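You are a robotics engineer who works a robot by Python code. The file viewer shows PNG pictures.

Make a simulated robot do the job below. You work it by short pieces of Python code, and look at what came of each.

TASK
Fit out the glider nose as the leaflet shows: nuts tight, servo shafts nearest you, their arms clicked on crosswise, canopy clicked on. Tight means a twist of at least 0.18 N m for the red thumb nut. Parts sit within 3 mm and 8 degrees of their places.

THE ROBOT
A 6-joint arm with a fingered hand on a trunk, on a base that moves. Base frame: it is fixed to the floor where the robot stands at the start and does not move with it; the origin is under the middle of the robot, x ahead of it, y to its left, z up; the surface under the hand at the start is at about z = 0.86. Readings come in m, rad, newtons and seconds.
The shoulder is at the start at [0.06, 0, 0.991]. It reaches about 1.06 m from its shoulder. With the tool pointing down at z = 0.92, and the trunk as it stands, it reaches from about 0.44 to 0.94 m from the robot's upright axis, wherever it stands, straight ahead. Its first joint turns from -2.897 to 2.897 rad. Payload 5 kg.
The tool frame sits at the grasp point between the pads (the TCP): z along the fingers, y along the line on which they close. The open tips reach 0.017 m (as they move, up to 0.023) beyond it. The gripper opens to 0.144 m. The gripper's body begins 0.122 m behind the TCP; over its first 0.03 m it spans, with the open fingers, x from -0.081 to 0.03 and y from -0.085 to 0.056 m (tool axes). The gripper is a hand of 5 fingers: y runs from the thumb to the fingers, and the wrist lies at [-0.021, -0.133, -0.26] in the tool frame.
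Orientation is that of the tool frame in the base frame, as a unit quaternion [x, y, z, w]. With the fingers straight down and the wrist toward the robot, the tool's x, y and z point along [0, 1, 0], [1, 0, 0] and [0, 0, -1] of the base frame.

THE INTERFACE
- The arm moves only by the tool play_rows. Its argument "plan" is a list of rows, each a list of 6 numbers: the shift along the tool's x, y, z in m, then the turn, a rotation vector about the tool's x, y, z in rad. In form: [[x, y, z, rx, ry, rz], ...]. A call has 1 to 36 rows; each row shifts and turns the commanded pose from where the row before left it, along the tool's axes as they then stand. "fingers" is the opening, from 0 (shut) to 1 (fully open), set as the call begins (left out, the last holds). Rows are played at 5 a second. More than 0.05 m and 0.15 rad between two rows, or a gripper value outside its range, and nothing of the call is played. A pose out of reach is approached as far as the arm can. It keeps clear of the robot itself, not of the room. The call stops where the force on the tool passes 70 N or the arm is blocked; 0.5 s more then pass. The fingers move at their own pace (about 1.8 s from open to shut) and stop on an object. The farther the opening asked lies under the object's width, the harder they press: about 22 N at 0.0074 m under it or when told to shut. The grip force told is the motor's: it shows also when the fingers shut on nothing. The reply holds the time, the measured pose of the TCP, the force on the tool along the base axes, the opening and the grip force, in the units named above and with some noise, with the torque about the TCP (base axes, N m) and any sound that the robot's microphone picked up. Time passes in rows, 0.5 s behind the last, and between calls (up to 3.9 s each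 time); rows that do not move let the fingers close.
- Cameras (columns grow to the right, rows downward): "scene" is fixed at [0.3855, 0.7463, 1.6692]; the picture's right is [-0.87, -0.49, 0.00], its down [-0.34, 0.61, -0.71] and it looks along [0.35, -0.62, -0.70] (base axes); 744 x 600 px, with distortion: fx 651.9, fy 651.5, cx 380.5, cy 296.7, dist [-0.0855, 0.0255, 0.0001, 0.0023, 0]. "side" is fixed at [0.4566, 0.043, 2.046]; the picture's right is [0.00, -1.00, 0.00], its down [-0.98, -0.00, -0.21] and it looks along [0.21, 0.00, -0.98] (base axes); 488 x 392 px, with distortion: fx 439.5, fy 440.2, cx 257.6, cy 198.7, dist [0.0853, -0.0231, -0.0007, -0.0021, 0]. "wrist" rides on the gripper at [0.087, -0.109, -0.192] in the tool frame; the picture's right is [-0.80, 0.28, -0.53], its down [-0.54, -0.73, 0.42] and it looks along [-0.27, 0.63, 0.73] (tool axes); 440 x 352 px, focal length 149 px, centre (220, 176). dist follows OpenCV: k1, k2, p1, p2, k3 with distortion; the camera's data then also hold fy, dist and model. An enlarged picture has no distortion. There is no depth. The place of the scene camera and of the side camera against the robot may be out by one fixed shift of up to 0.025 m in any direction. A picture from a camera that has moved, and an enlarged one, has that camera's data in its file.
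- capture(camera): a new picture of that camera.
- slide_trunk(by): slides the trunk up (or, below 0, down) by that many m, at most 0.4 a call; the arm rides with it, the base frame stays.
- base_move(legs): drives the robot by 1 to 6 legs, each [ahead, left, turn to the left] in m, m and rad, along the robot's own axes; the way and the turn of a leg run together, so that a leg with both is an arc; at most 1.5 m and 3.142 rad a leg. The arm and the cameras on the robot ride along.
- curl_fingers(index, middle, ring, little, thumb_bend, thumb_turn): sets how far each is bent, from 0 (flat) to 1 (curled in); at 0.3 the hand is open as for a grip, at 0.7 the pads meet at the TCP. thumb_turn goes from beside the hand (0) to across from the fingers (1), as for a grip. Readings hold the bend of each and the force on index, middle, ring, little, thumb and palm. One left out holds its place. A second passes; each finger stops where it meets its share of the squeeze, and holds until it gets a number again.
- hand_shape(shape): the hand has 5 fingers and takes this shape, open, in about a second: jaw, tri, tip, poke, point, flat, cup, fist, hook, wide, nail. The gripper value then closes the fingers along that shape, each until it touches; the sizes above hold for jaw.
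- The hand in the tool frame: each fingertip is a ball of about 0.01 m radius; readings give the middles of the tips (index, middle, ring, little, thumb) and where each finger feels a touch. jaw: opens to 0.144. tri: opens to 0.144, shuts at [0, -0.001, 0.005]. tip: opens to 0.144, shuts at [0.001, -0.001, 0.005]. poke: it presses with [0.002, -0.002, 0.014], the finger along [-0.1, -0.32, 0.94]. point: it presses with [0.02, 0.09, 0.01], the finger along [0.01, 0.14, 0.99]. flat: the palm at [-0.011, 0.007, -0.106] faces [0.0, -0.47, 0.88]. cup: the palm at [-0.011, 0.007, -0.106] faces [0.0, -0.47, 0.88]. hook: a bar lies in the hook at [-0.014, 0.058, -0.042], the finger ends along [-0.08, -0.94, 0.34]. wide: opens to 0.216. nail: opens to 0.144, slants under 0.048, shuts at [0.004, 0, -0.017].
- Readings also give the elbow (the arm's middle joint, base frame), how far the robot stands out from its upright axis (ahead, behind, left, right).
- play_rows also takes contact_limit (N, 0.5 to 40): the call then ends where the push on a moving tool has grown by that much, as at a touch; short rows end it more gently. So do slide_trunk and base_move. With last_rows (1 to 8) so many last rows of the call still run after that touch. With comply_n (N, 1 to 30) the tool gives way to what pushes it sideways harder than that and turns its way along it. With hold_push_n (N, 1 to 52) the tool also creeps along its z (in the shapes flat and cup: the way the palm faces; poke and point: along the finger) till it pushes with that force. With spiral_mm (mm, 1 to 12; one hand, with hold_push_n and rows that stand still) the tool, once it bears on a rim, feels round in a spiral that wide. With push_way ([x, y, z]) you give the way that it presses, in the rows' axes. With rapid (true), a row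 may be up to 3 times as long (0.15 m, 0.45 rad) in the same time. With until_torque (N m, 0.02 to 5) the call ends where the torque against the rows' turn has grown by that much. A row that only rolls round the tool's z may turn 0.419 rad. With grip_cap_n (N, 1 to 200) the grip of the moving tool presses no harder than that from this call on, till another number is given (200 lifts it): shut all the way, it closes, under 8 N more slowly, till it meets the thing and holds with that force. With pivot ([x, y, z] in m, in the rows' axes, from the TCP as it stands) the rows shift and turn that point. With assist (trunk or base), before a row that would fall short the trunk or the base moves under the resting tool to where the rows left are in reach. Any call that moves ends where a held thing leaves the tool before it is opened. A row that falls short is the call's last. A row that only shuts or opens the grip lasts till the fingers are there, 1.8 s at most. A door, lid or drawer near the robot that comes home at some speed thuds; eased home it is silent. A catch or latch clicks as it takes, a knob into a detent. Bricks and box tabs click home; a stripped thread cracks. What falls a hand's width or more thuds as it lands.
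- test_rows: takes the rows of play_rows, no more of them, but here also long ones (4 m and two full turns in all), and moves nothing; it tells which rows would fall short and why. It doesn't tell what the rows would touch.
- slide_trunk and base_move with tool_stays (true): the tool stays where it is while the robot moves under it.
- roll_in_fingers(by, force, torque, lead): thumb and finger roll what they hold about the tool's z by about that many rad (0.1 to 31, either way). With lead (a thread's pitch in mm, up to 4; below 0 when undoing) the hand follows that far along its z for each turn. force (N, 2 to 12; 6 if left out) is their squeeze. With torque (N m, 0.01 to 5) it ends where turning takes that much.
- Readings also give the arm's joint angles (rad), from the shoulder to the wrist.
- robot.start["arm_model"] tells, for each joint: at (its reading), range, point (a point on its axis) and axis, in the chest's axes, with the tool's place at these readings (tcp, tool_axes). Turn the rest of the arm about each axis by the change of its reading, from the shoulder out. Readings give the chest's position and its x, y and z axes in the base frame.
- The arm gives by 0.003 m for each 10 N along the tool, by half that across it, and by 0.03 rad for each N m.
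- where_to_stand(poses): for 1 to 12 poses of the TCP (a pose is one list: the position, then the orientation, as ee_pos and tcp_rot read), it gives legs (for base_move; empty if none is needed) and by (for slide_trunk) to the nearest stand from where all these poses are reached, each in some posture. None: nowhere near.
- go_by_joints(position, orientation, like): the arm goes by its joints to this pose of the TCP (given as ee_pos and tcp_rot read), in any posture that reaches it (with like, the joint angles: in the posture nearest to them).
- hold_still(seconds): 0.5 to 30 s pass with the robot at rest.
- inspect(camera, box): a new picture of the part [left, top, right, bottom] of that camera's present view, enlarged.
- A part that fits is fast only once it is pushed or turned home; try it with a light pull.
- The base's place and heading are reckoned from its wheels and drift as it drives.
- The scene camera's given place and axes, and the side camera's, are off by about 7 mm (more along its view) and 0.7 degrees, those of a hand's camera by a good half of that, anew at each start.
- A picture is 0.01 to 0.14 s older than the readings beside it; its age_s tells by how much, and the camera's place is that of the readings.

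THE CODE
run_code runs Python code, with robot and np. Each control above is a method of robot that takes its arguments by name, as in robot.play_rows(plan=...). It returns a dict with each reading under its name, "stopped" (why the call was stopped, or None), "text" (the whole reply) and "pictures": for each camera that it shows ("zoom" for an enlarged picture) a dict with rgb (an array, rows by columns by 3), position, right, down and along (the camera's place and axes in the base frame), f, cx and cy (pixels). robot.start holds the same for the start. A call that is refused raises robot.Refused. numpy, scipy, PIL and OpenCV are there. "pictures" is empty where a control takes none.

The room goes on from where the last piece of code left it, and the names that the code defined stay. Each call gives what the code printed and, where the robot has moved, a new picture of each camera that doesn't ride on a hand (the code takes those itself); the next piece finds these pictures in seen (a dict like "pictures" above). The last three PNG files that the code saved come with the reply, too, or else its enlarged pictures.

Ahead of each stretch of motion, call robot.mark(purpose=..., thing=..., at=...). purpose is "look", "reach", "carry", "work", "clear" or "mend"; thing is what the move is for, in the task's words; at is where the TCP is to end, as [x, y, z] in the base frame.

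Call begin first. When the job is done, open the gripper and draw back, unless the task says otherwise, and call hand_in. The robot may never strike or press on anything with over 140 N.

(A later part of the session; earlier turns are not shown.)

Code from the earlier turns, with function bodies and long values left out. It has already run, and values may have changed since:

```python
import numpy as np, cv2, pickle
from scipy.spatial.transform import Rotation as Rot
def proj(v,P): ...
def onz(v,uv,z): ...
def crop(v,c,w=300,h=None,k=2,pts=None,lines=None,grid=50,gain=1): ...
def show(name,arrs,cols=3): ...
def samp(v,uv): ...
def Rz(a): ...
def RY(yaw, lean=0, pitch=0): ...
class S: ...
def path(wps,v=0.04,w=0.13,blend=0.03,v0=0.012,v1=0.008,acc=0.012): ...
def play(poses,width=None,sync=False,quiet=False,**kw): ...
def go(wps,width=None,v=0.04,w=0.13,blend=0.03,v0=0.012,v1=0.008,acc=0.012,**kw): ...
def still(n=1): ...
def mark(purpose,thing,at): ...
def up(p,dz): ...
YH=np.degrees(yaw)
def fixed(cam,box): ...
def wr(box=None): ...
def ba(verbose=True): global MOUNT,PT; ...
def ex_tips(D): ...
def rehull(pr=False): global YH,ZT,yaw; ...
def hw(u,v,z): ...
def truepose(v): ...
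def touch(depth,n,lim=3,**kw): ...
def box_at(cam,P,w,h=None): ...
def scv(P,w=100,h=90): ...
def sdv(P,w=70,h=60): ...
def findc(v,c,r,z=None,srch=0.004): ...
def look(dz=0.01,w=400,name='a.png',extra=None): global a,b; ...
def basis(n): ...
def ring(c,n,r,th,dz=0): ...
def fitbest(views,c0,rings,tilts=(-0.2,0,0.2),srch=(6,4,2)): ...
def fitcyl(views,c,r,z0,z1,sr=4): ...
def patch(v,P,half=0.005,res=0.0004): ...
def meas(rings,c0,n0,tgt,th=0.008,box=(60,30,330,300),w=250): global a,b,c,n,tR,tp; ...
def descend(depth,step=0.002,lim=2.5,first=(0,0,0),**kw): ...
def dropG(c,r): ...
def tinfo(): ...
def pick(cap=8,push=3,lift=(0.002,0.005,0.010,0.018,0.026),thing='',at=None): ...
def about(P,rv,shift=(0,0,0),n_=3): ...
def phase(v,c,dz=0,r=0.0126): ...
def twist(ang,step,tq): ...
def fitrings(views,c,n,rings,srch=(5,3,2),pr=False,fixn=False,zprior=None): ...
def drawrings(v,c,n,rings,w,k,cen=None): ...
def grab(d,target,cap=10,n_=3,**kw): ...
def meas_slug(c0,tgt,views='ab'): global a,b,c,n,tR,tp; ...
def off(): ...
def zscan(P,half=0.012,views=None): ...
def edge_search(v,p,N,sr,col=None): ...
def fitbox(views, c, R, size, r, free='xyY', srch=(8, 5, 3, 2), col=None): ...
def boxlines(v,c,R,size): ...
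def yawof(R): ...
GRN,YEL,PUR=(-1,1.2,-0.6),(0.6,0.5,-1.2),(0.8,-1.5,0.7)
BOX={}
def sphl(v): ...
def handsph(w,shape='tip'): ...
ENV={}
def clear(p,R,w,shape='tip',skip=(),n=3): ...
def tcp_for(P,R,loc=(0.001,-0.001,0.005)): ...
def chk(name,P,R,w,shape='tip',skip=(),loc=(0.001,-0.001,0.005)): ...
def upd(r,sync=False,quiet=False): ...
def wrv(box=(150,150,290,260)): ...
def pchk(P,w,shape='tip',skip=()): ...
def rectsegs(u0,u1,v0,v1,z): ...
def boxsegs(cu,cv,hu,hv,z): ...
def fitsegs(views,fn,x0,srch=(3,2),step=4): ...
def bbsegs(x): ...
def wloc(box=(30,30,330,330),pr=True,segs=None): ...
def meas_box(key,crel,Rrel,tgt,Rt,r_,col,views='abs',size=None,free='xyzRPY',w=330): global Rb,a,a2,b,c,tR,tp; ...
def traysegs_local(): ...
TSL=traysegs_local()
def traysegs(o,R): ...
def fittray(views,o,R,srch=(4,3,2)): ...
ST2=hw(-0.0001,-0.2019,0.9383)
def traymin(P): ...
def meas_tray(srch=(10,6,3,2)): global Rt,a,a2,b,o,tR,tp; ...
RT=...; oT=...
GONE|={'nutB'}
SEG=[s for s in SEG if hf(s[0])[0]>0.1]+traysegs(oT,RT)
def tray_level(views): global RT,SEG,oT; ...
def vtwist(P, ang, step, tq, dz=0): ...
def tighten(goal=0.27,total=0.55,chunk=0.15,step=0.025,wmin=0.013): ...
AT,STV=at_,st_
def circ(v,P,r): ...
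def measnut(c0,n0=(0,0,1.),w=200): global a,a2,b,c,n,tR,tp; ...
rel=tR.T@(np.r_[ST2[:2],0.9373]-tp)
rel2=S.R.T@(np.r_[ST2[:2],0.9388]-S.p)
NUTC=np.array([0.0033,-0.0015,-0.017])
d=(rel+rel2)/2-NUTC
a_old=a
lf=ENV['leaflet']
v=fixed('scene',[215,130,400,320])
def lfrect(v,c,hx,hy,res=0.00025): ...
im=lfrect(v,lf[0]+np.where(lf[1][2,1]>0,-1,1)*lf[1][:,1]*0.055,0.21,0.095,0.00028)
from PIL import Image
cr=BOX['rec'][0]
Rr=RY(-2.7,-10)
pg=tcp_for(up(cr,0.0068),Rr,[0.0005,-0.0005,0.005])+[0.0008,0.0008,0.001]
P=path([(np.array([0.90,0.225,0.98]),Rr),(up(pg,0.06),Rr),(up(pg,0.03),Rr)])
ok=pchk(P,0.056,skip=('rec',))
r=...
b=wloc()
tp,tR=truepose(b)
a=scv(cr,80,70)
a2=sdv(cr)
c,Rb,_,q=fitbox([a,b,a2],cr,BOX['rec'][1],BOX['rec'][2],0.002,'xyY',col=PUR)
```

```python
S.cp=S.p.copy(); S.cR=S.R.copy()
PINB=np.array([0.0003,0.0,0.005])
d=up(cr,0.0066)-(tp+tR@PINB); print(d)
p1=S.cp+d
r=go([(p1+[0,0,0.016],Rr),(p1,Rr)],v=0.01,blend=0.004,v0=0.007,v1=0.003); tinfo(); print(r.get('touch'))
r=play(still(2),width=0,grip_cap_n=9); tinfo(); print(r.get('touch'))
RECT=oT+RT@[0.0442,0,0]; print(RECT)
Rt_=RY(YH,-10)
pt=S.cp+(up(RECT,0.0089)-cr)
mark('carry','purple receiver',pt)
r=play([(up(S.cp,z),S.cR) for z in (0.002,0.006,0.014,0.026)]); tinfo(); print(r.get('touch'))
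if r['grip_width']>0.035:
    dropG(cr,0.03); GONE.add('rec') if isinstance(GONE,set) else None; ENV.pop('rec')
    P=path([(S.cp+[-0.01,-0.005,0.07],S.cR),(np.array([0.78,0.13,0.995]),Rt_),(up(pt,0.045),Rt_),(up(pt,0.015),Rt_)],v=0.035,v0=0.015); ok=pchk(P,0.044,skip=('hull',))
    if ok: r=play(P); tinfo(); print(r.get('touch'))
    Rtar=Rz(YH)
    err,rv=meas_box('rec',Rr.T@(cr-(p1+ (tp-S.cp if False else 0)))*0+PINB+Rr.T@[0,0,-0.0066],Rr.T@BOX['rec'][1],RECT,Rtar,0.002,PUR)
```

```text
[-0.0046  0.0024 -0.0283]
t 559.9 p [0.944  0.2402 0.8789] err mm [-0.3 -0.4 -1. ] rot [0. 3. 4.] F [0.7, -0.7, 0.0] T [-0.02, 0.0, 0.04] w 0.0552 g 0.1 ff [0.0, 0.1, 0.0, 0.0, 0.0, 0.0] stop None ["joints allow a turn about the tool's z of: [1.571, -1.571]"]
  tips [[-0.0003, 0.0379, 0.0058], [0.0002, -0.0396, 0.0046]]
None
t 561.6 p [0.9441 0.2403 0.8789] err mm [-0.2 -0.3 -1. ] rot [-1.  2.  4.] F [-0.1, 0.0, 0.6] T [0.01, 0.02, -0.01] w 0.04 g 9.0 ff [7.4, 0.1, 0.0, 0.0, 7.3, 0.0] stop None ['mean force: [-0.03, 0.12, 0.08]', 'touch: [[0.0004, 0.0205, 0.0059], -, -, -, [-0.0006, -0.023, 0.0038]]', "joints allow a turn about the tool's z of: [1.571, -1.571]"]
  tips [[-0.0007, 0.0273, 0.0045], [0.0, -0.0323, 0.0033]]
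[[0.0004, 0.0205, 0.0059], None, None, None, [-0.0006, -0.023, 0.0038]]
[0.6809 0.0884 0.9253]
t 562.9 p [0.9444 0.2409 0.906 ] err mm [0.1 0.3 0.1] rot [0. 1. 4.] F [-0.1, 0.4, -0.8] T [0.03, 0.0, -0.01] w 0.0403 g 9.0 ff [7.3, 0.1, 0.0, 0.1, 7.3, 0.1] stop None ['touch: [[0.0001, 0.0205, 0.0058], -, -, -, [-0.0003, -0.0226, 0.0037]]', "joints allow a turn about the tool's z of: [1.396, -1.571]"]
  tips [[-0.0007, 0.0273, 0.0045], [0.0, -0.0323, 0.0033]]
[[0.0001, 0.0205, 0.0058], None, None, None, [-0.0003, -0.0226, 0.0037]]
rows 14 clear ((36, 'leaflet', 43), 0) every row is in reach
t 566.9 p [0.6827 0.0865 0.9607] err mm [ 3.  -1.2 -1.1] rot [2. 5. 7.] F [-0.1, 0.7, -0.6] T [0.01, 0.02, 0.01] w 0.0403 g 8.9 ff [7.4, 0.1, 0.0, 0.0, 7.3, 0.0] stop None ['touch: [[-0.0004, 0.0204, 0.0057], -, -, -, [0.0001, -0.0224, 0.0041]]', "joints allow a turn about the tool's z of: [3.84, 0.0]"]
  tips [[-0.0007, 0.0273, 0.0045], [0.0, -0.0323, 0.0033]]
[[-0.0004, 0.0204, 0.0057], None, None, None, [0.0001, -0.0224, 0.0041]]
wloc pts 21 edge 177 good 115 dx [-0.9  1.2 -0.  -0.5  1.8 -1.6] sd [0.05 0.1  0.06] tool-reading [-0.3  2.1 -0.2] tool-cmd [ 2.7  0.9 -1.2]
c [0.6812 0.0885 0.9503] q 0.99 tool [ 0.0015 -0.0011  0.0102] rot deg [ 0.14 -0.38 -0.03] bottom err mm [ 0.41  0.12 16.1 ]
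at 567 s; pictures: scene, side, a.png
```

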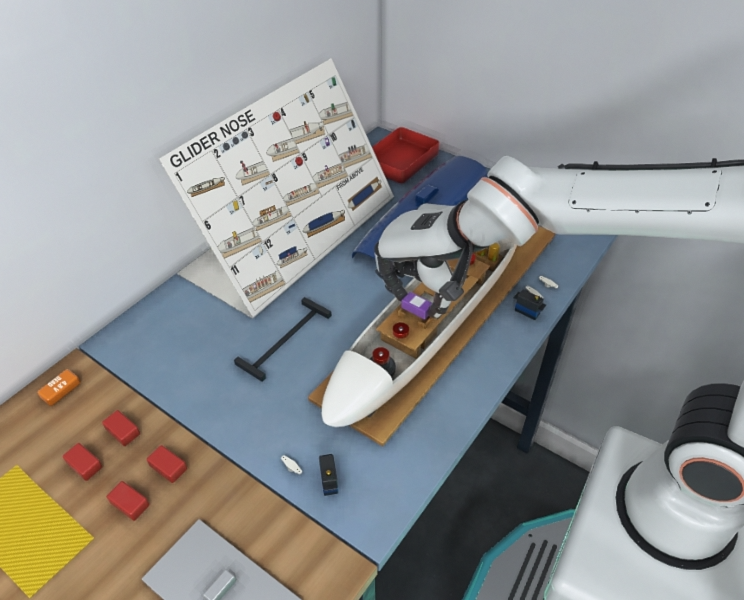

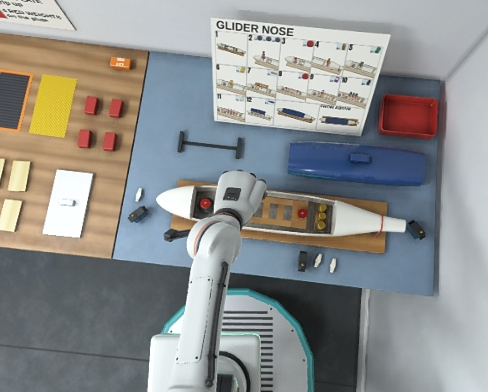

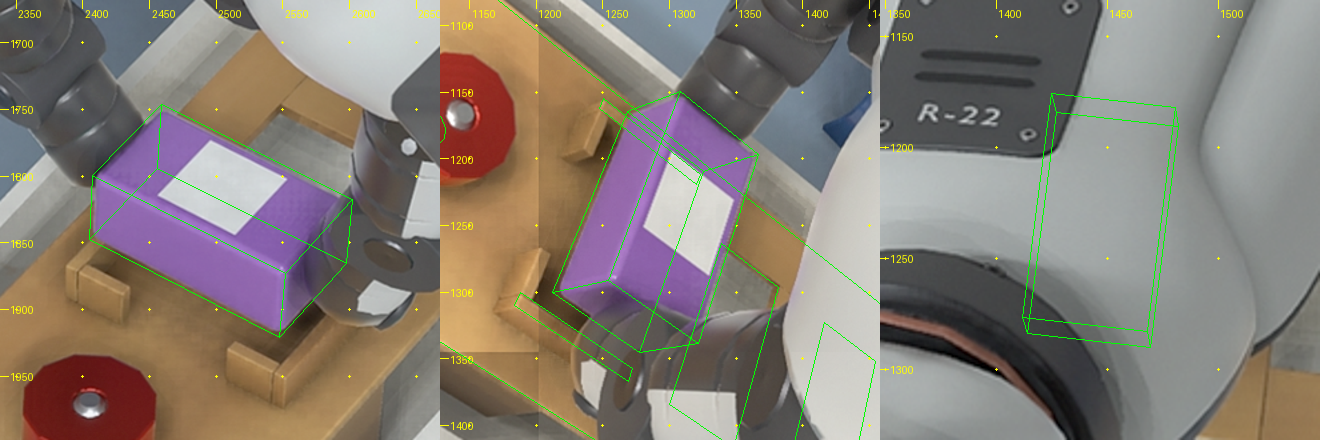

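```python
r=descend(0.0175,0.002,3,first=(-0.0003,-0.0001,0)); tinfo(); print(r.get('touch'))
crel=tR.T@(c-tp); Rrel=tR.T@Rb
err,rv=meas_box('rec',crel,Rrel,RECT,Rtar,0.002,PUR,views='ab')
```

```text
t 568.7 p [0.6808 0.0849 0.9529] err mm [0. 0. 0.] rot [0. 0. 0.] F [-0.1, -1.5, 1.8] T [0.02, 0.04, 0.02] w 0.0403 g 9.0 ff [7.8, 0.0, 0.0, 0.1, 7.8, 0.0] stop stopped in row 7: the force on the tool changed by as much as was asked; the commanded pose now lies on the row's line, as far along as the tool got ['touch: [[0.0001, 0.0213, 0.0055], -, -, -, [-0.0016, -0.0231, 0.0034]]', "joints allow a turn about the tool's z of: [3.84, 0.0]", "stopped in row 7: the force on the tool changed by as much as was asked; the commanded pose now lies on the row's line, as far along as the tool got"]
  tips [[0.0003, 0.0291, 0.0056], [-0.0014, -0.0317, 0.0039]]
[[0.0001, 0.0213, 0.0055], None, None, None, [-0.0016, -0.0231, 0.0034]]
wloc pts 22 edge 248 good 137 dx [ 0.3  0.7  1.8  1.9 -0.7  0. ] sd [0.08 0.08 0.1 ] tool-reading [0.4 2.4 0.4] tool-cmd [ 1.8 -0.3  0.4]
c [0.6812 0.0851 0.9411] q 0.78 tool [-0.0001  0.0004  0.0124] rot deg [-1.17 -0.67  2.44] bottom err mm [ 0.49 -3.53  6.97]
at 569 s; pictures: scene, side, a.png
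```

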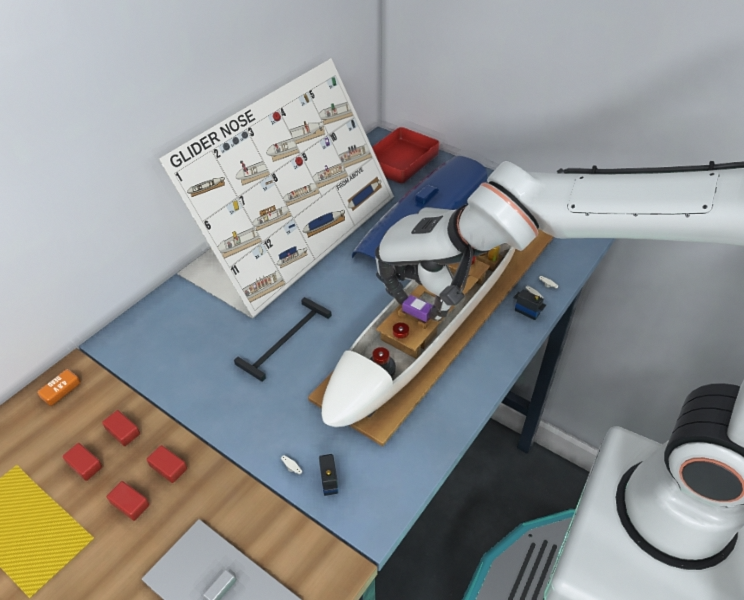

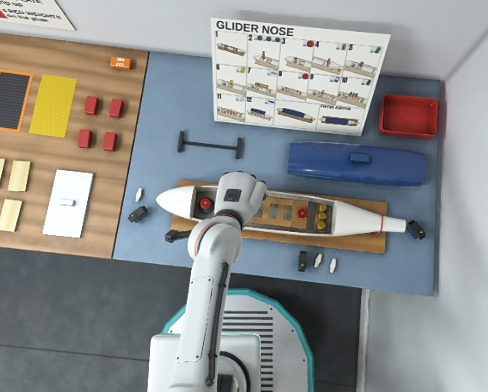

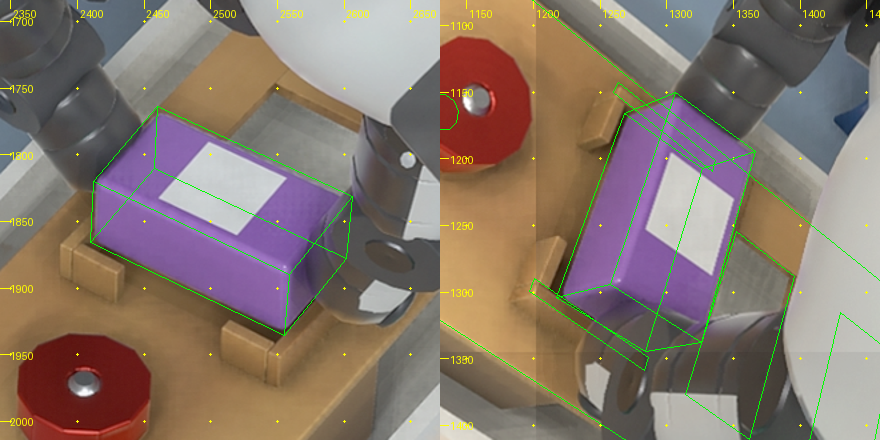

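```python
sz=BOX['rec'][2]
for c0 in (up(RECT,0.0089+0.009)+[-0.001,-0.002,0], up(RECT,0.0089+0.008)+[0,-0.001,0]):
    c,Rb,_,q=fitbox([a,b],c0,Rtar,sz,0.002,'xyzRPY',srch=(5,3,2),col=PUR); rv=Rot.from_matrix(Rb@Rtar.T).as_rotvec(); err=c-Rb[:,2]*sz[2]/2-RECT
    print(c,q,np.degrees(rv).round(2),(Rtar.T@err*1000).round(2),tR.T@(c-tp))
show('a.png',[crop(v,proj(v,c),260,k=2.5,gain=1.3,lines=boxlines(v,c,Rb,sz)+[proj(v,s) for s in SEG[-60:]]) for v in (a,b)],2)
```

```text
[0.6812 0.0851 0.9411] 0.7474747474747475 [-1.22 -0.64  2.41] [ 0.83 -3.44  7.  ] [-0.0001  0.0003  0.0124]
[0.6813 0.0851 0.9411] 0.7614213197969543 [-1.16 -0.58  2.44] [ 0.86 -3.47  6.95] [-0.0001  0.0004  0.0124]
at 569 s; pictures: a.png
```

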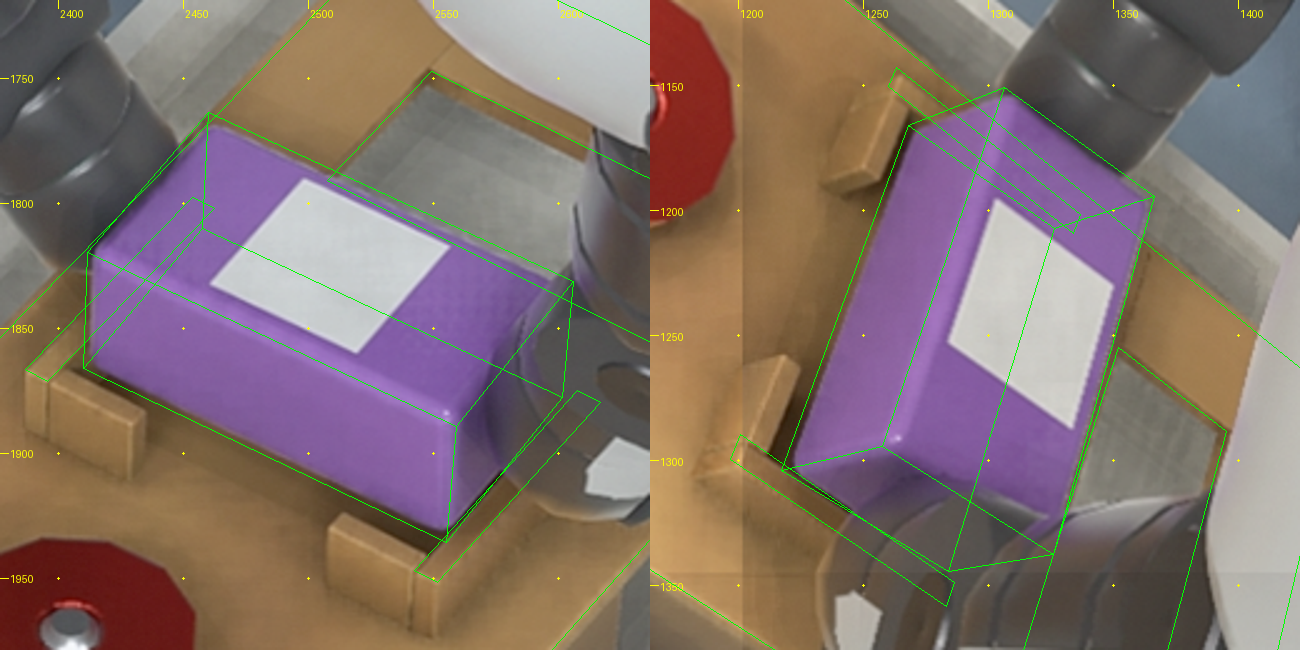

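```python
La=np.array([(2499,1790),(2557,1817),(2519,1860),(2461,1832.)]); Lb=np.array([(1303,1196),(1350,1230),(1334,1287),(1284,1252.)])
for h in (6,7,8,9,10):
    z=0.9253+0.0177+h/1000
    pa=np.array([onz(a,u,z) for u in La]); pb=np.array([onz(b,u,z) for u in Lb])
    print(h,(Rtar.T@(pa.mean(0)-RECT)*1000).round(1)[:2],(Rtar.T@(pb.mean(0)-RECT)*1000).round(1)[:2])
vis=[s for s in traysegs(oT,RT)]
b2=wloc(); print(b2.pos-b.pos)
show('a.png',[crop(b,proj(b,c),420,k=2.4,gain=1.3,lines=[proj(b,s) for s in SEG[-60:]])],1)
```

```text
6 [ 1.3 -4.3] [ 1.7 -4.5]
7 [ 0.8 -3.4] [ 1.  -3.8]
8 [ 0.3 -2.6] [ 0.4 -3.2]
9 [-0.2 -1.7] [-0.3 -2.5]
10 [-0.7 -0.9] [-0.9 -1.8]
wloc pts 22 edge 257 good 143 dx [ 0.2  0.7  1.7  1.6 -0.9  0.2] sd [0.07 0.08 0.09] tool-reading [0.3 2.3 0.4] tool-cmd [ 1.8 -0.4  0.4]
[-0.0001 -0.     -0.0001]
at 569 s; pictures: a.png
```

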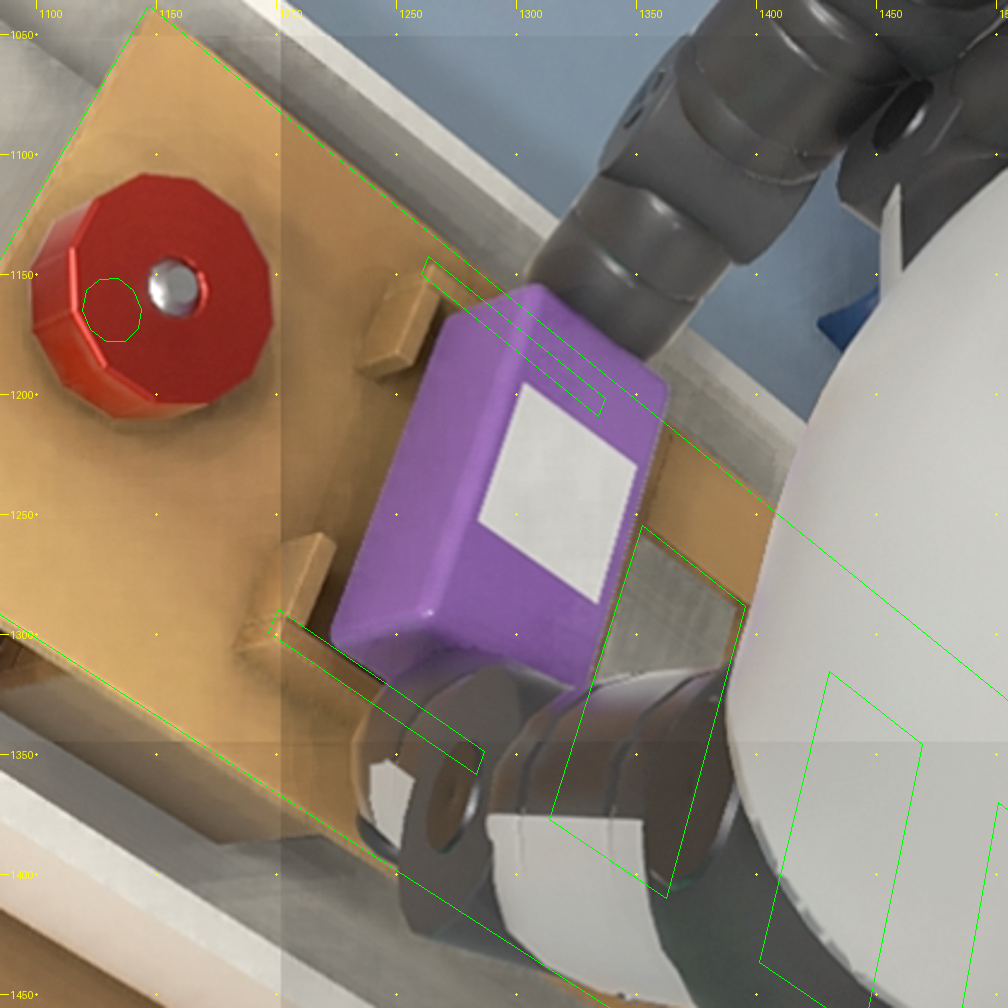

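```python
tp=S.cp.copy()
r=play(about(up(S.cp,-0.015),[0,0,np.radians(-1.8)],Rtar@[0.0004,0.0015,0.0003],3)); tinfo()
r=descend(0.010,0.0015,3.5); tinfo(); print(r.get('touch'))
b=wloc(); a=scv(up(RECT,0.01),80,70)
show('a.png',[crop(v,proj(v,up(RECT,0.01)),260,k=2.5,gain=1.3,lines=boxlines(v,up(RECT,0.0089),Rtar,sz)) for v in (a,b)],2)
```

```text
t 569.7 p [0.6816 0.0863 0.9544] err mm [ 1.7 -2.8  1.2] rot [3. 6. 3.] F [-0.5, -0.1, -0.6] T [-0.02, -0.03, 0.02] w 0.0403 g 9.1 ff [7.5, 0.0, 0.0, 0.1, 7.5, 0.0] stop None ['touch: [[-0.001, 0.0207, 0.0058], -, -, -, [0.0003, -0.0229, 0.0041]]', "joints allow a turn about the tool's z of: [3.665, 0.0]"]
  tips [[0.0003, 0.0291, 0.0056], [0.001, -0.0325, 0.0042]]
t 570.8 p [0.6811 0.0875 0.9532] err mm [0. 0. 0.] rot [0. 0. 0.] F [0.4, -0.4, 2.0] T [-0.01, -0.01, 0.05] w 0.0405 g 9.2 ff [8.4, 0.0, 0.0, 0.0, 7.3, 0.1] stop stopped in row 3: the force on the tool changed by as much as was asked; the commanded pose now lies on the row's line, as far along as the tool got ['touch: [[0.0002, 0.0212, 0.0067], -, -, -, [-0.0001, -0.023, 0.0041]]', "joints allow a turn about the tool's z of: [3.665, 0.0]", "stopped in row 3: the force on the tool changed by as much as was asked; the commanded pose now lies on the row's line, as far along as the tool got"]
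  tips [[0.0003, 0.0291, 0.0056], [0.0008, -0.031, 0.0042]]
[[0.0002, 0.0212, 0.0067], None, None, None, [-0.0001, -0.023, 0.0041]]
wloc pts 20 edge 182 good 103 dx [-0.6  1.4  1.   1.2  0.9 -1. ] sd [0.06 0.11 0.09] tool-reading [0.5 1.5 0.2] tool-cmd [ 1.7 -0.1  0.2]
at 571 s; pictures: scene, side, a.png
```

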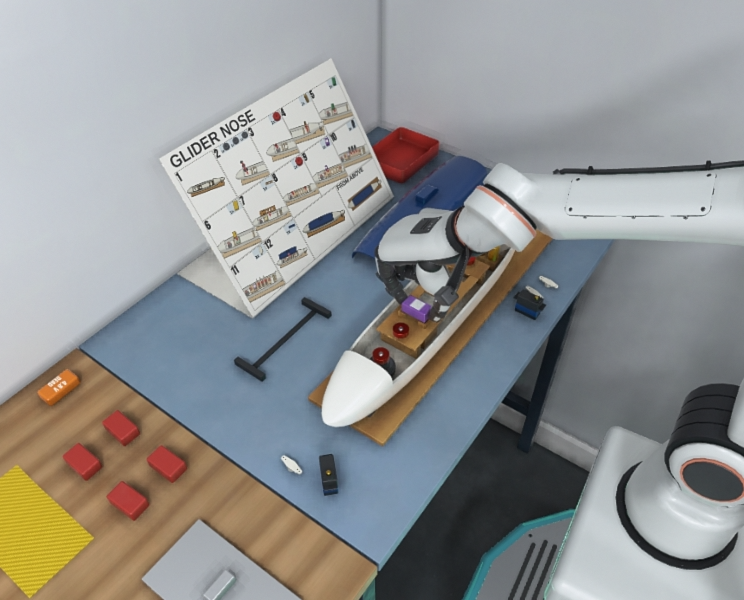

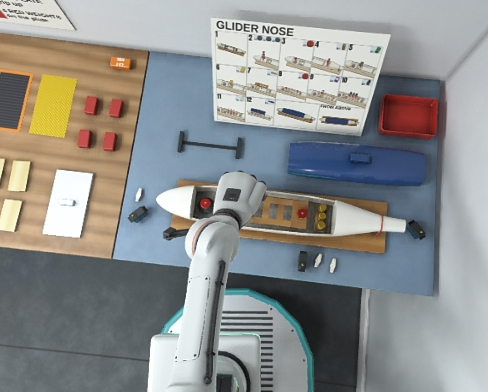

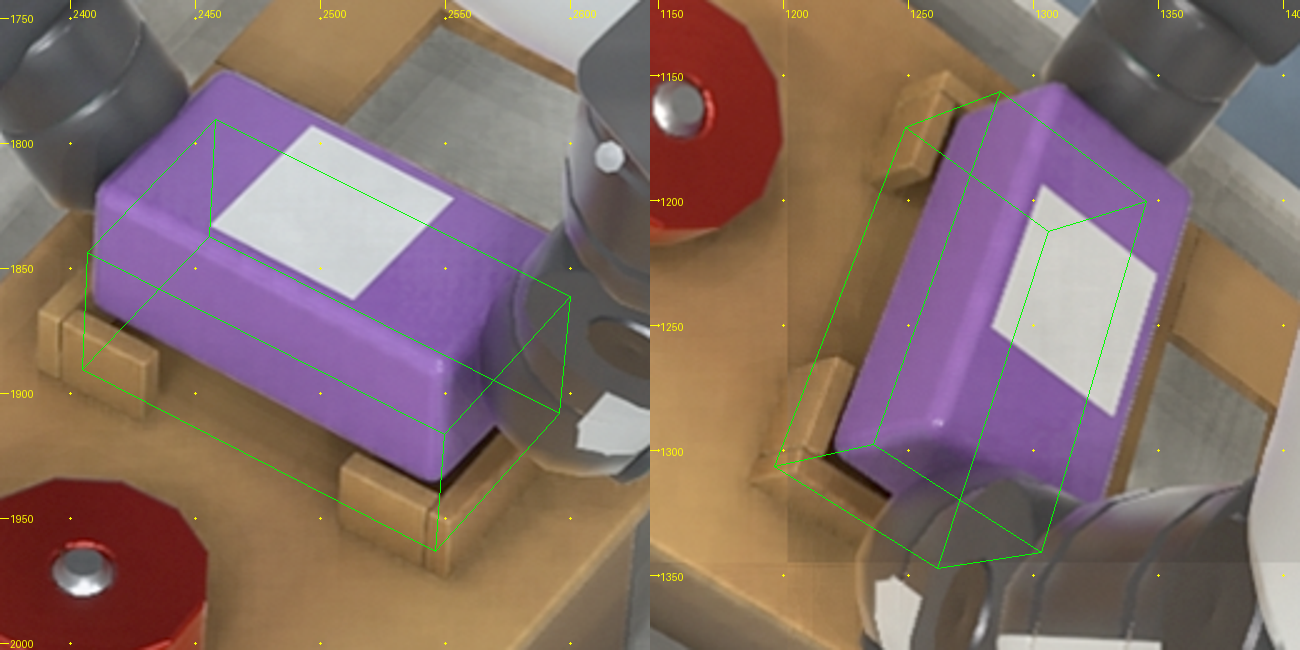

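```python
for h in (8,9,10):
  for vs in ([a],[b],[a,b]):
    c,Rb,_,q=fitbox(vs,up(RECT,0.00885+h/1000),Rtar,sz,0.002,'xyRPY',srch=(5,3,2),col=PUR); rv=Rot.from_matrix(Rb@Rtar.T).as_rotvec(); err=c-Rb[:,2]*sz[2]/2-RECT
    print(h,len(vs),round(q,2),np.degrees(Rtar.T@rv).round(2),(Rtar.T@err*1000).round(2))
c,Rb,_,q=fitbox([a,b],up(RECT,0.00885+0.0095),Rtar,sz,0.002,'xyRPY',srch=(5,3,2),col=PUR)
inner=[RECT+Rtar@[su*0.0226,sv*0.0126,0.010] for su,sv in ((1,1),(1,-1),(-1,-1),(-1,1),(1,1))]
show('a.png',[crop(v,proj(v,c),240,k=3,gain=1.4,lines=boxlines(v,c,Rb,sz)+[proj(v,inner)]) for v in (a,b)],2)
```

```text
8 1 0.97 [ 0.24  0.33 -1.1 ] [ 0.44 -0.74  7.99]
8 1 1.0 [ 1.16 -0.86 -0.31] [ 0.69 -0.51  8.  ]
8 2 0.96 [ 0.8  -0.54 -0.41] [ 0.61 -0.61  8.  ]
9 1 0.99 [ 0.76  0.31 -1.08] [-0.06  0.17  9.  ]
9 1 1.0 [ 1.12  0.08 -0.93] [-0.05  0.14  9.  ]
9 2 0.99 [ 0.72  0.28 -1.04] [-0.05  0.13  9.  ]
10 1 0.98 [ 1.09  0.4  -1.13] [-0.59  1.05 10.  ]
10 1 1.0 [ 0.88  1.02 -1.51] [-0.75  0.76 10.  ]
10 2 0.96 [-0.33  1.28 -1.81] [-0.73  0.73 10.  ]
at 571 s; pictures: a.png
```

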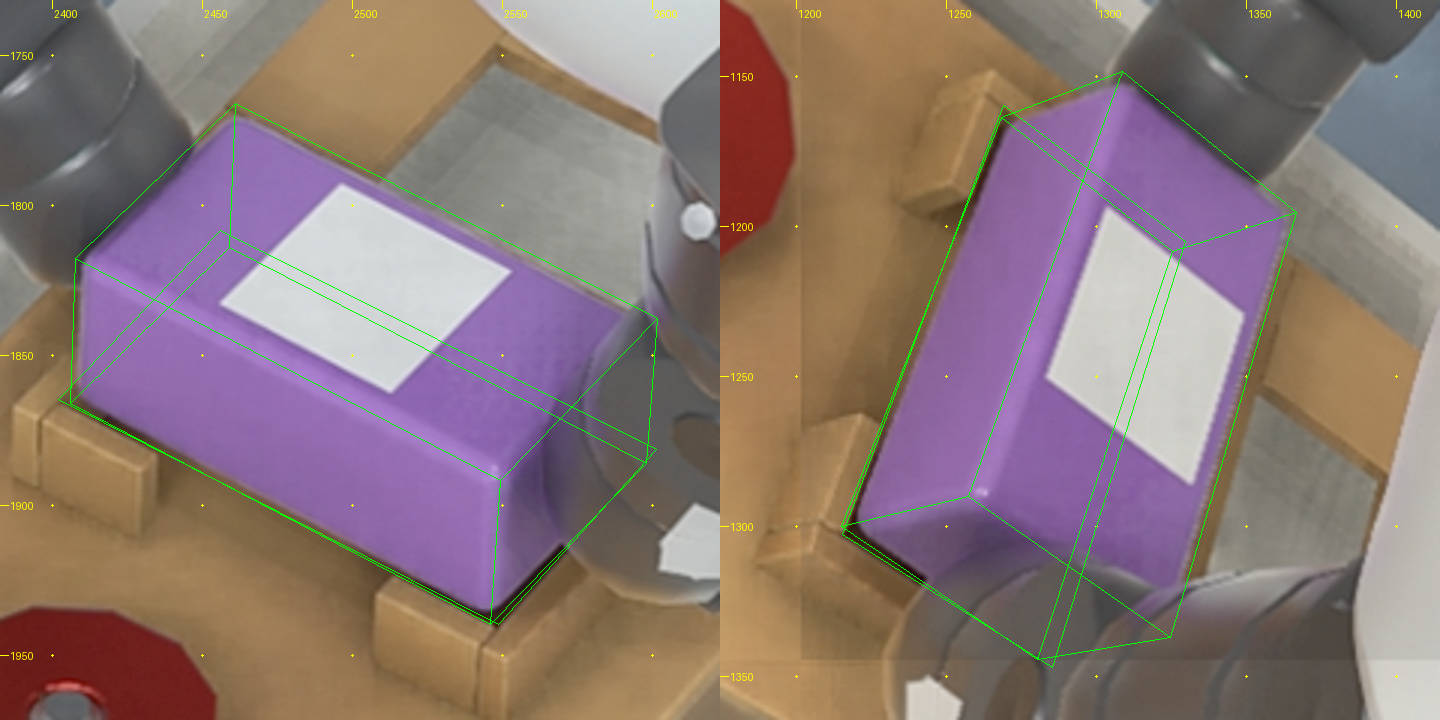

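```python
z_touch=S.p[2]
tp=S.cp.copy()
r=play(about(up(S.cp,-0.015),[0,0,np.radians(1.1)],Rtar@[0.0003,-0.0005,0.0008],2)); tinfo()
def recmeas():
    global a,b,c,Rb,err,rv
    b=wloc(); a=scv(up(RECT,0.01),80,70); h=0.0096+S.p[2]-z_touch
    c,Rb,_,q=fitbox([a,b],up(RECT,0.00885+h),Rtar,sz,0.002,'xyRPY',srch=(5,3,2),col=PUR); rv=Rot.from_matrix(Rb@Rtar.T).as_rotvec(); err=c-Rb[:,2]*sz[2]/2-RECT
    print(round(q,2),np.degrees(Rtar.T@rv).round(2),(Rtar.T@err*1000).round(2))
    show('a.png',[crop(v,proj(v,c),240,k=2.5,gain=1.4,lines=boxlines(v,c,Rb,sz)+[proj(v,inner)]) for v in (a,b)],2)
recmeas()
```

```text
t 571.5 p [0.6824 0.0877 0.9555] err mm [ 2.2 -0.8  1.5] rot [0. 8. 0.] F [-0.2, 0.4, -0.3] T [0.0, 0.02, 0.0] w 0.0405 g 9.0 ff [7.6, 0.0, 0.0, 0.1, 7.5, 0.1] stop None ['touch: [[0.0001, 0.0213, 0.0058], -, -, -, [-0.0001, -0.0231, 0.0046]]', "joints allow a turn about the tool's z of: [3.84, 0.0]"]
  tips [[0.0003, 0.0291, 0.0056], [-0.0007, -0.0329, 0.0033]]
wloc pts 20 edge 237 good 141 dx [-0.9 -0.4  0.5  1.9 -0.4  1.2] sd [0.07 0.08 0.1 ] tool-reading [-0.8  0.6 -1.7] tool-cmd [ 1.4 -0.3 -0.2]
0.81 [-7.95  3.   -1.88] [-1.63  0.02 11.99]
at 572 s; pictures: scene, side, a.png
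```

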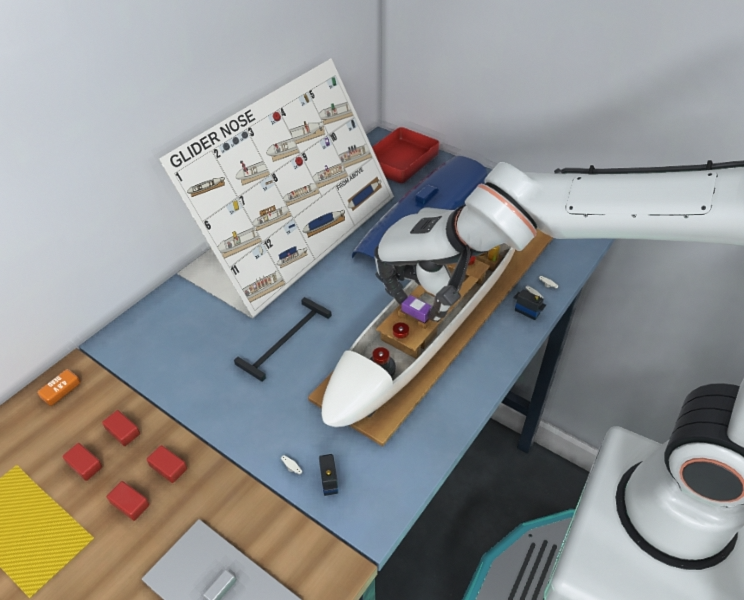

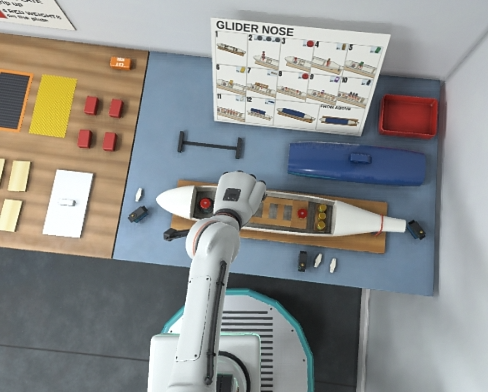

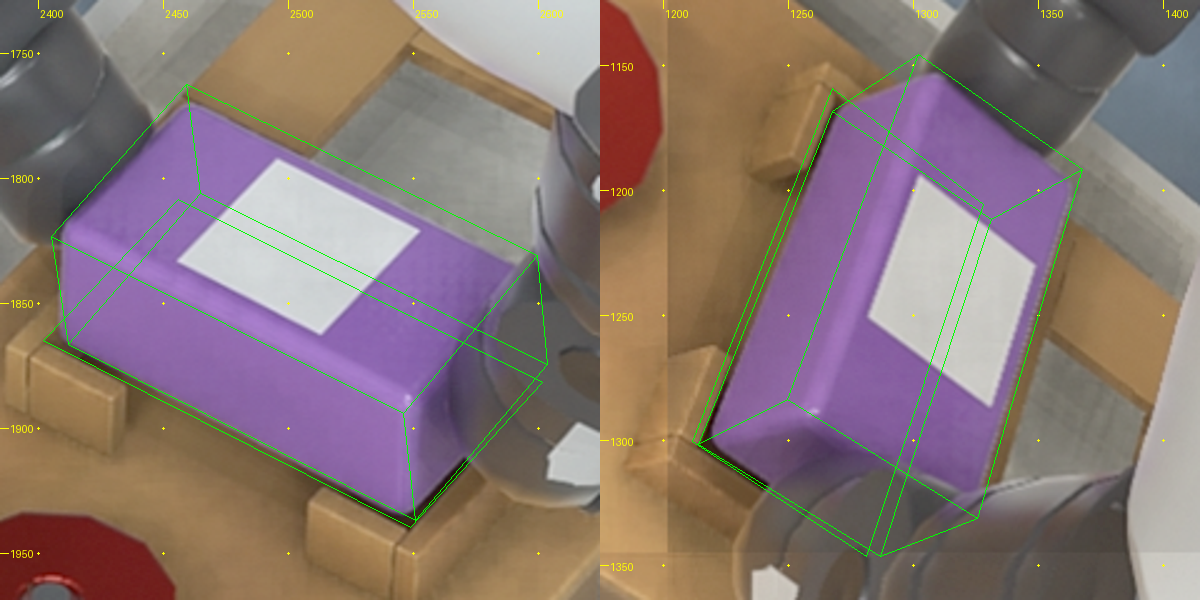

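```python
for h in (9,9.5,10,10.5,11):
    c,Rb,_,q=fitbox([a,b],up(RECT,0.00885+h/1000),Rtar,sz,0.002,'xyRPY',srch=(5,3,2),col=PUR); rv=Rot.from_matrix(Rb@Rtar.T).as_rotvec(); err=c-Rb[:,2]*sz[2]/2-RECT
    print(h,round(q,2),np.degrees(Rtar.T@rv).round(2),(Rtar.T@err*1000).round(2))
c,Rb,_,q=fitbox([a,b],up(RECT,0.00885+0.0095),Rtar,sz,0.002,'xyzRPY',srch=(5,3,2),col=PUR); rv=Rot.from_matrix(Rb@Rtar.T).as_rotvec(); err=c-Rb[:,2]*sz[2]/2-RECT
print(round(q,2),np.degrees(Rtar.T@rv).round(2),(Rtar.T@err*1000).round(2))
show('a.png',[crop(v,proj(v,c),240,k=3,gain=1.4,lines=boxlines(v,c,Rb,sz)+[proj(v,inner)]) for v in (a,b)],2)
```

```text
9 0.65 [-2.25  0.78 -1.27] [-0.01 -0.6   9.  ]
9.5 0.73 [-1.72  1.09 -1.49] [-0.32 -0.04  9.5 ]
10 0.79 [-1.09  1.59 -0.91] [-0.66 -0.25 10.  ]
10.5 0.84 [-1.2   1.53 -1.68] [-0.93  0.91 10.5 ]
11 0.72 [-5.25  3.16 -1.91] [-1.34 -0.18 11.05]
0.78 [-1.02 -1.01  0.34] [ 1.32 -1.98  7.04]
at 572 s; pictures: a.png
```

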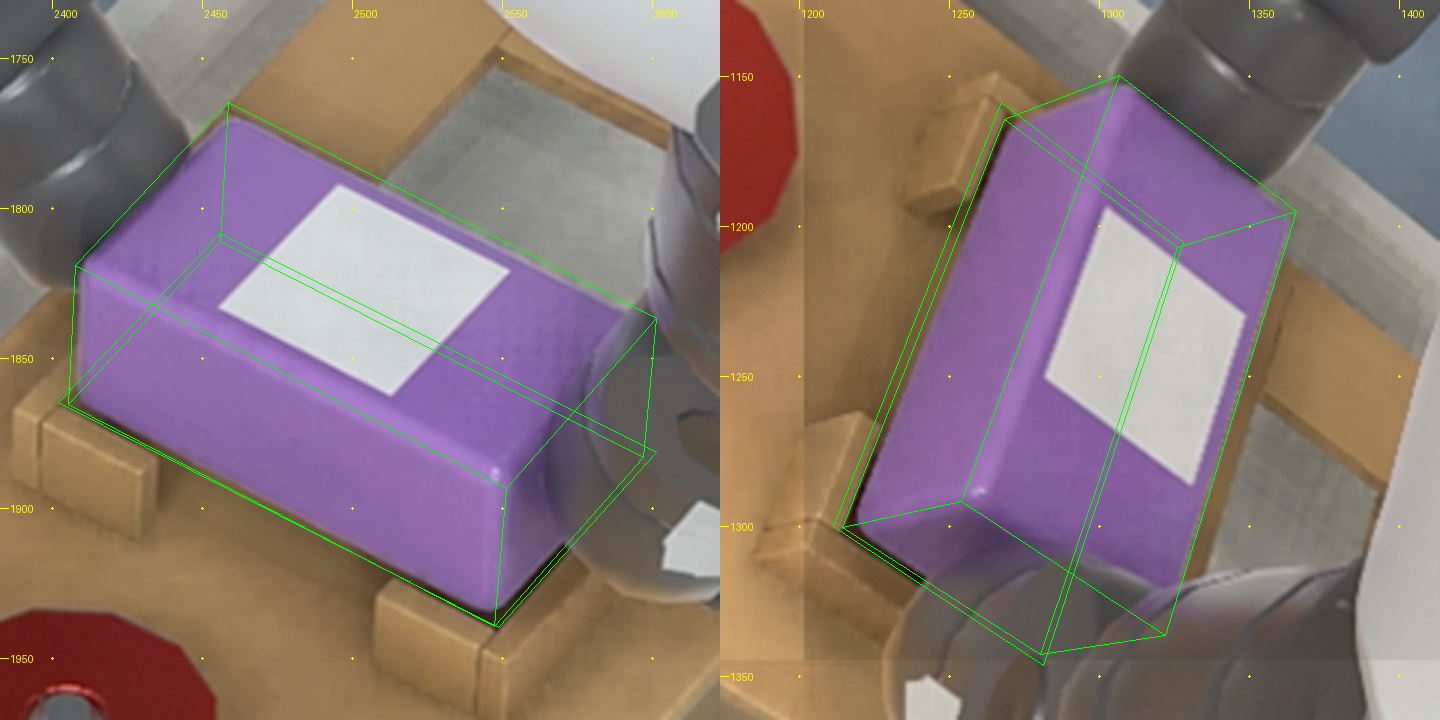

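```python
def recs(hs=(9,9.5,10,10.5),free='xyY'):
    for h in hs:
        c,Rb,_,q=fitbox([a],up(RECT,0.00885+h/1000),Rtar,sz,0.002,free,srch=(5,3,2),col=PUR); rv=Rot.from_matrix(Rb@Rtar.T).as_rotvec(); err=c-Rb[:,2]*sz[2]/2-RECT
        print(h,round(q,2),np.degrees(Rtar.T@rv).round(2),(Rtar.T@err*1000).round(2))
recs(); recs(free='xyRPY')
# pocket as seen earlier, empty
for s in TSL: 
    if s[0][2]>0.005: print(np.round(np.array(s)*1000,1).tolist())
show('a.png',[crop(AT,proj(AT,up(RECT,0.005)),260,k=4,gain=1.4,lines=[proj(AT,inner),proj(AT,[up(p,-0.01) for p in inner])])],1)
```

```text
9 1.0 [ 0.    0.   -0.38] [ 0.14 -0.14  8.99]
9.5 1.0 [ 0.    0.   -0.37] [-0.11  0.27  9.49]
10 0.99 [ 0.    0.   -0.39] [-0.37  0.69  9.99]
10.5 0.97 [ 0.    0.   -0.39] [-0.62  1.1  10.49]
9 1.0 [-0.49  0.28 -0.6 ] [ 0.1  -0.21  8.99]
9.5 1.0 [-0.35  0.42 -0.73] [-0.17  0.22  9.49]
10 1.0 [-0.02  0.37 -0.66] [-0.44  0.69  9.99]
10.5 0.99 [ 0.37  0.54 -0.84] [-0.72  1.16 10.5 ]
[[28.7, -22.6, 10.0], [59.7, -22.6, 10.0]]
[[59.7, -22.6, 10.0], [59.7, -25.4, 10.0]]
[[59.7, -25.4, 10.0], [28.7, -25.4, 10.0]]
[[28.7, -25.4, 10.0], [28.7, -22.6, 10.0]]
[[28.7, 22.6, 10.0], [59.7, 22.6, 10.0]]
[[59.7, 22.6, 10.0], [59.7, 25.4, 10.0]]
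[[59.7, 25.4, 10.0], [28.7, 25.4, 10.0]]
[[28.7, 25.4, 10.0], [28.7, 22.6, 10.0]]
at 572 s; pictures: a.png
```

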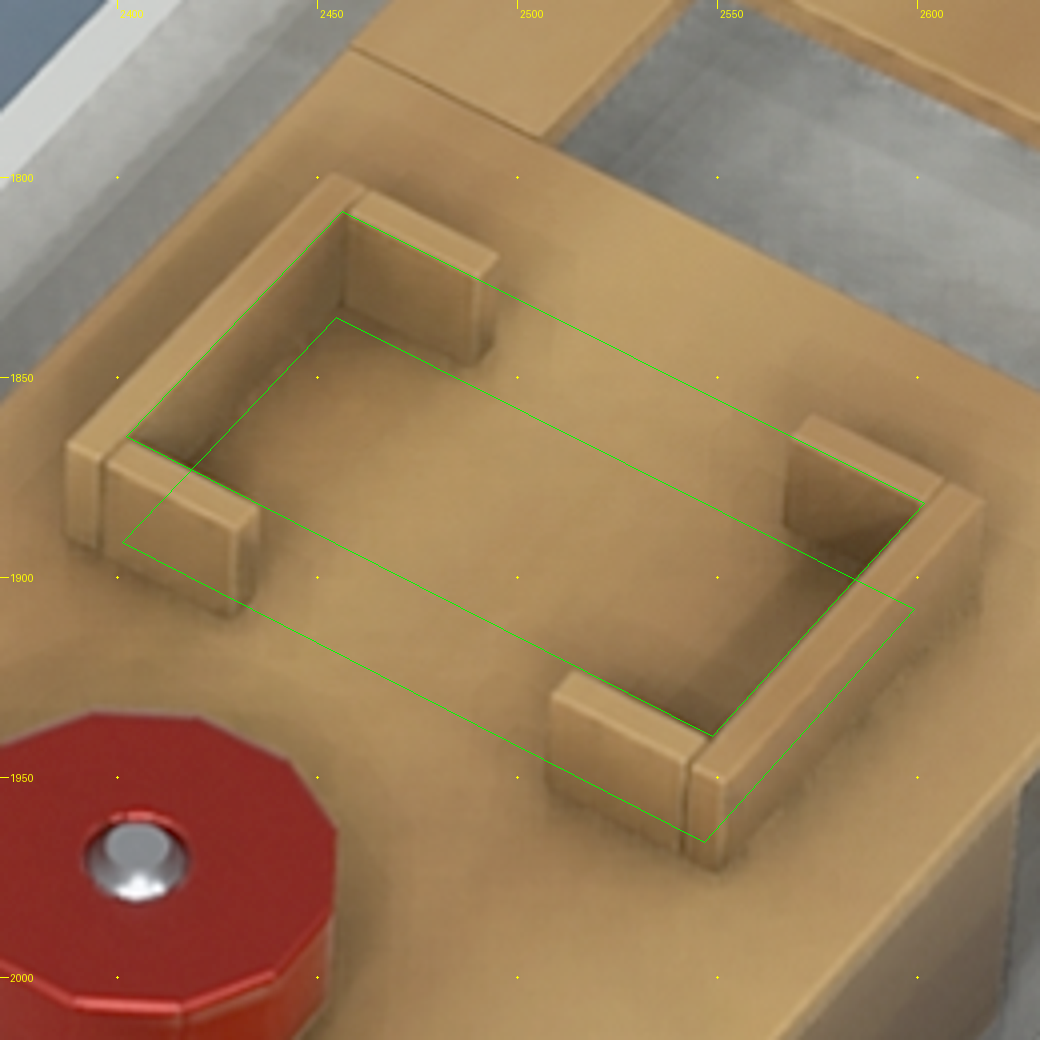

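```python
tp=S.cp.copy()
r=play(about(up(S.cp,-0.015),[0,0,np.radians(0.4)],Rtar@[0.0005,-0.0009,-0.0002],2))
a=scv(up(RECT,0.01),80,70); recs((10,))
c,Rb,_,q=fitbox([a],up(RECT,0.00885+0.0103),Rtar,sz,0.002,'xyY',srch=(5,3,2),col=PUR); e=Rtar.T@(c-RECT); print(e)
if abs(e[0])<0.0006 and abs(e[1])<0.0006:
    r=descend(0.012,0.0012,4); tinfo(); print(r.get('touch'))
    a=scv(up(RECT,0.01),80,70)
b=wrv()
show('a.png',[crop(v,proj(v,up(RECT,0.01)),260,k=2.5,gain=1.3,lines=boxlines(v,up(RECT,0.0089),Rtar,sz) if v is a else None) for v in (a,b)],2)
```

```text
t 572.2 p [0.6825 0.087  0.954 ] err mm [ 1.9 -0.6  0.2] rot [2. 7. 4.] F [0.1, -0.4, -0.6] T [0.03, 0.03, -0.02] w 0.0405 g 9.6 ff [7.6, 0.0, 0.0, 0.1, 7.7, 0.1] stop None ['touch: [[-0.0005, 0.0208, 0.0061], -, -, -, [-0.0001, -0.0238, 0.0037]]', "joints allow a turn about the tool's z of: [3.84, 0.0]"]
10 0.98 [ 0.  0. -0.] [-0.48 -0.35  9.99]
[-0.0006 -0.0001  0.0192]
at 572 s; pictures: scene, side, a.png
```

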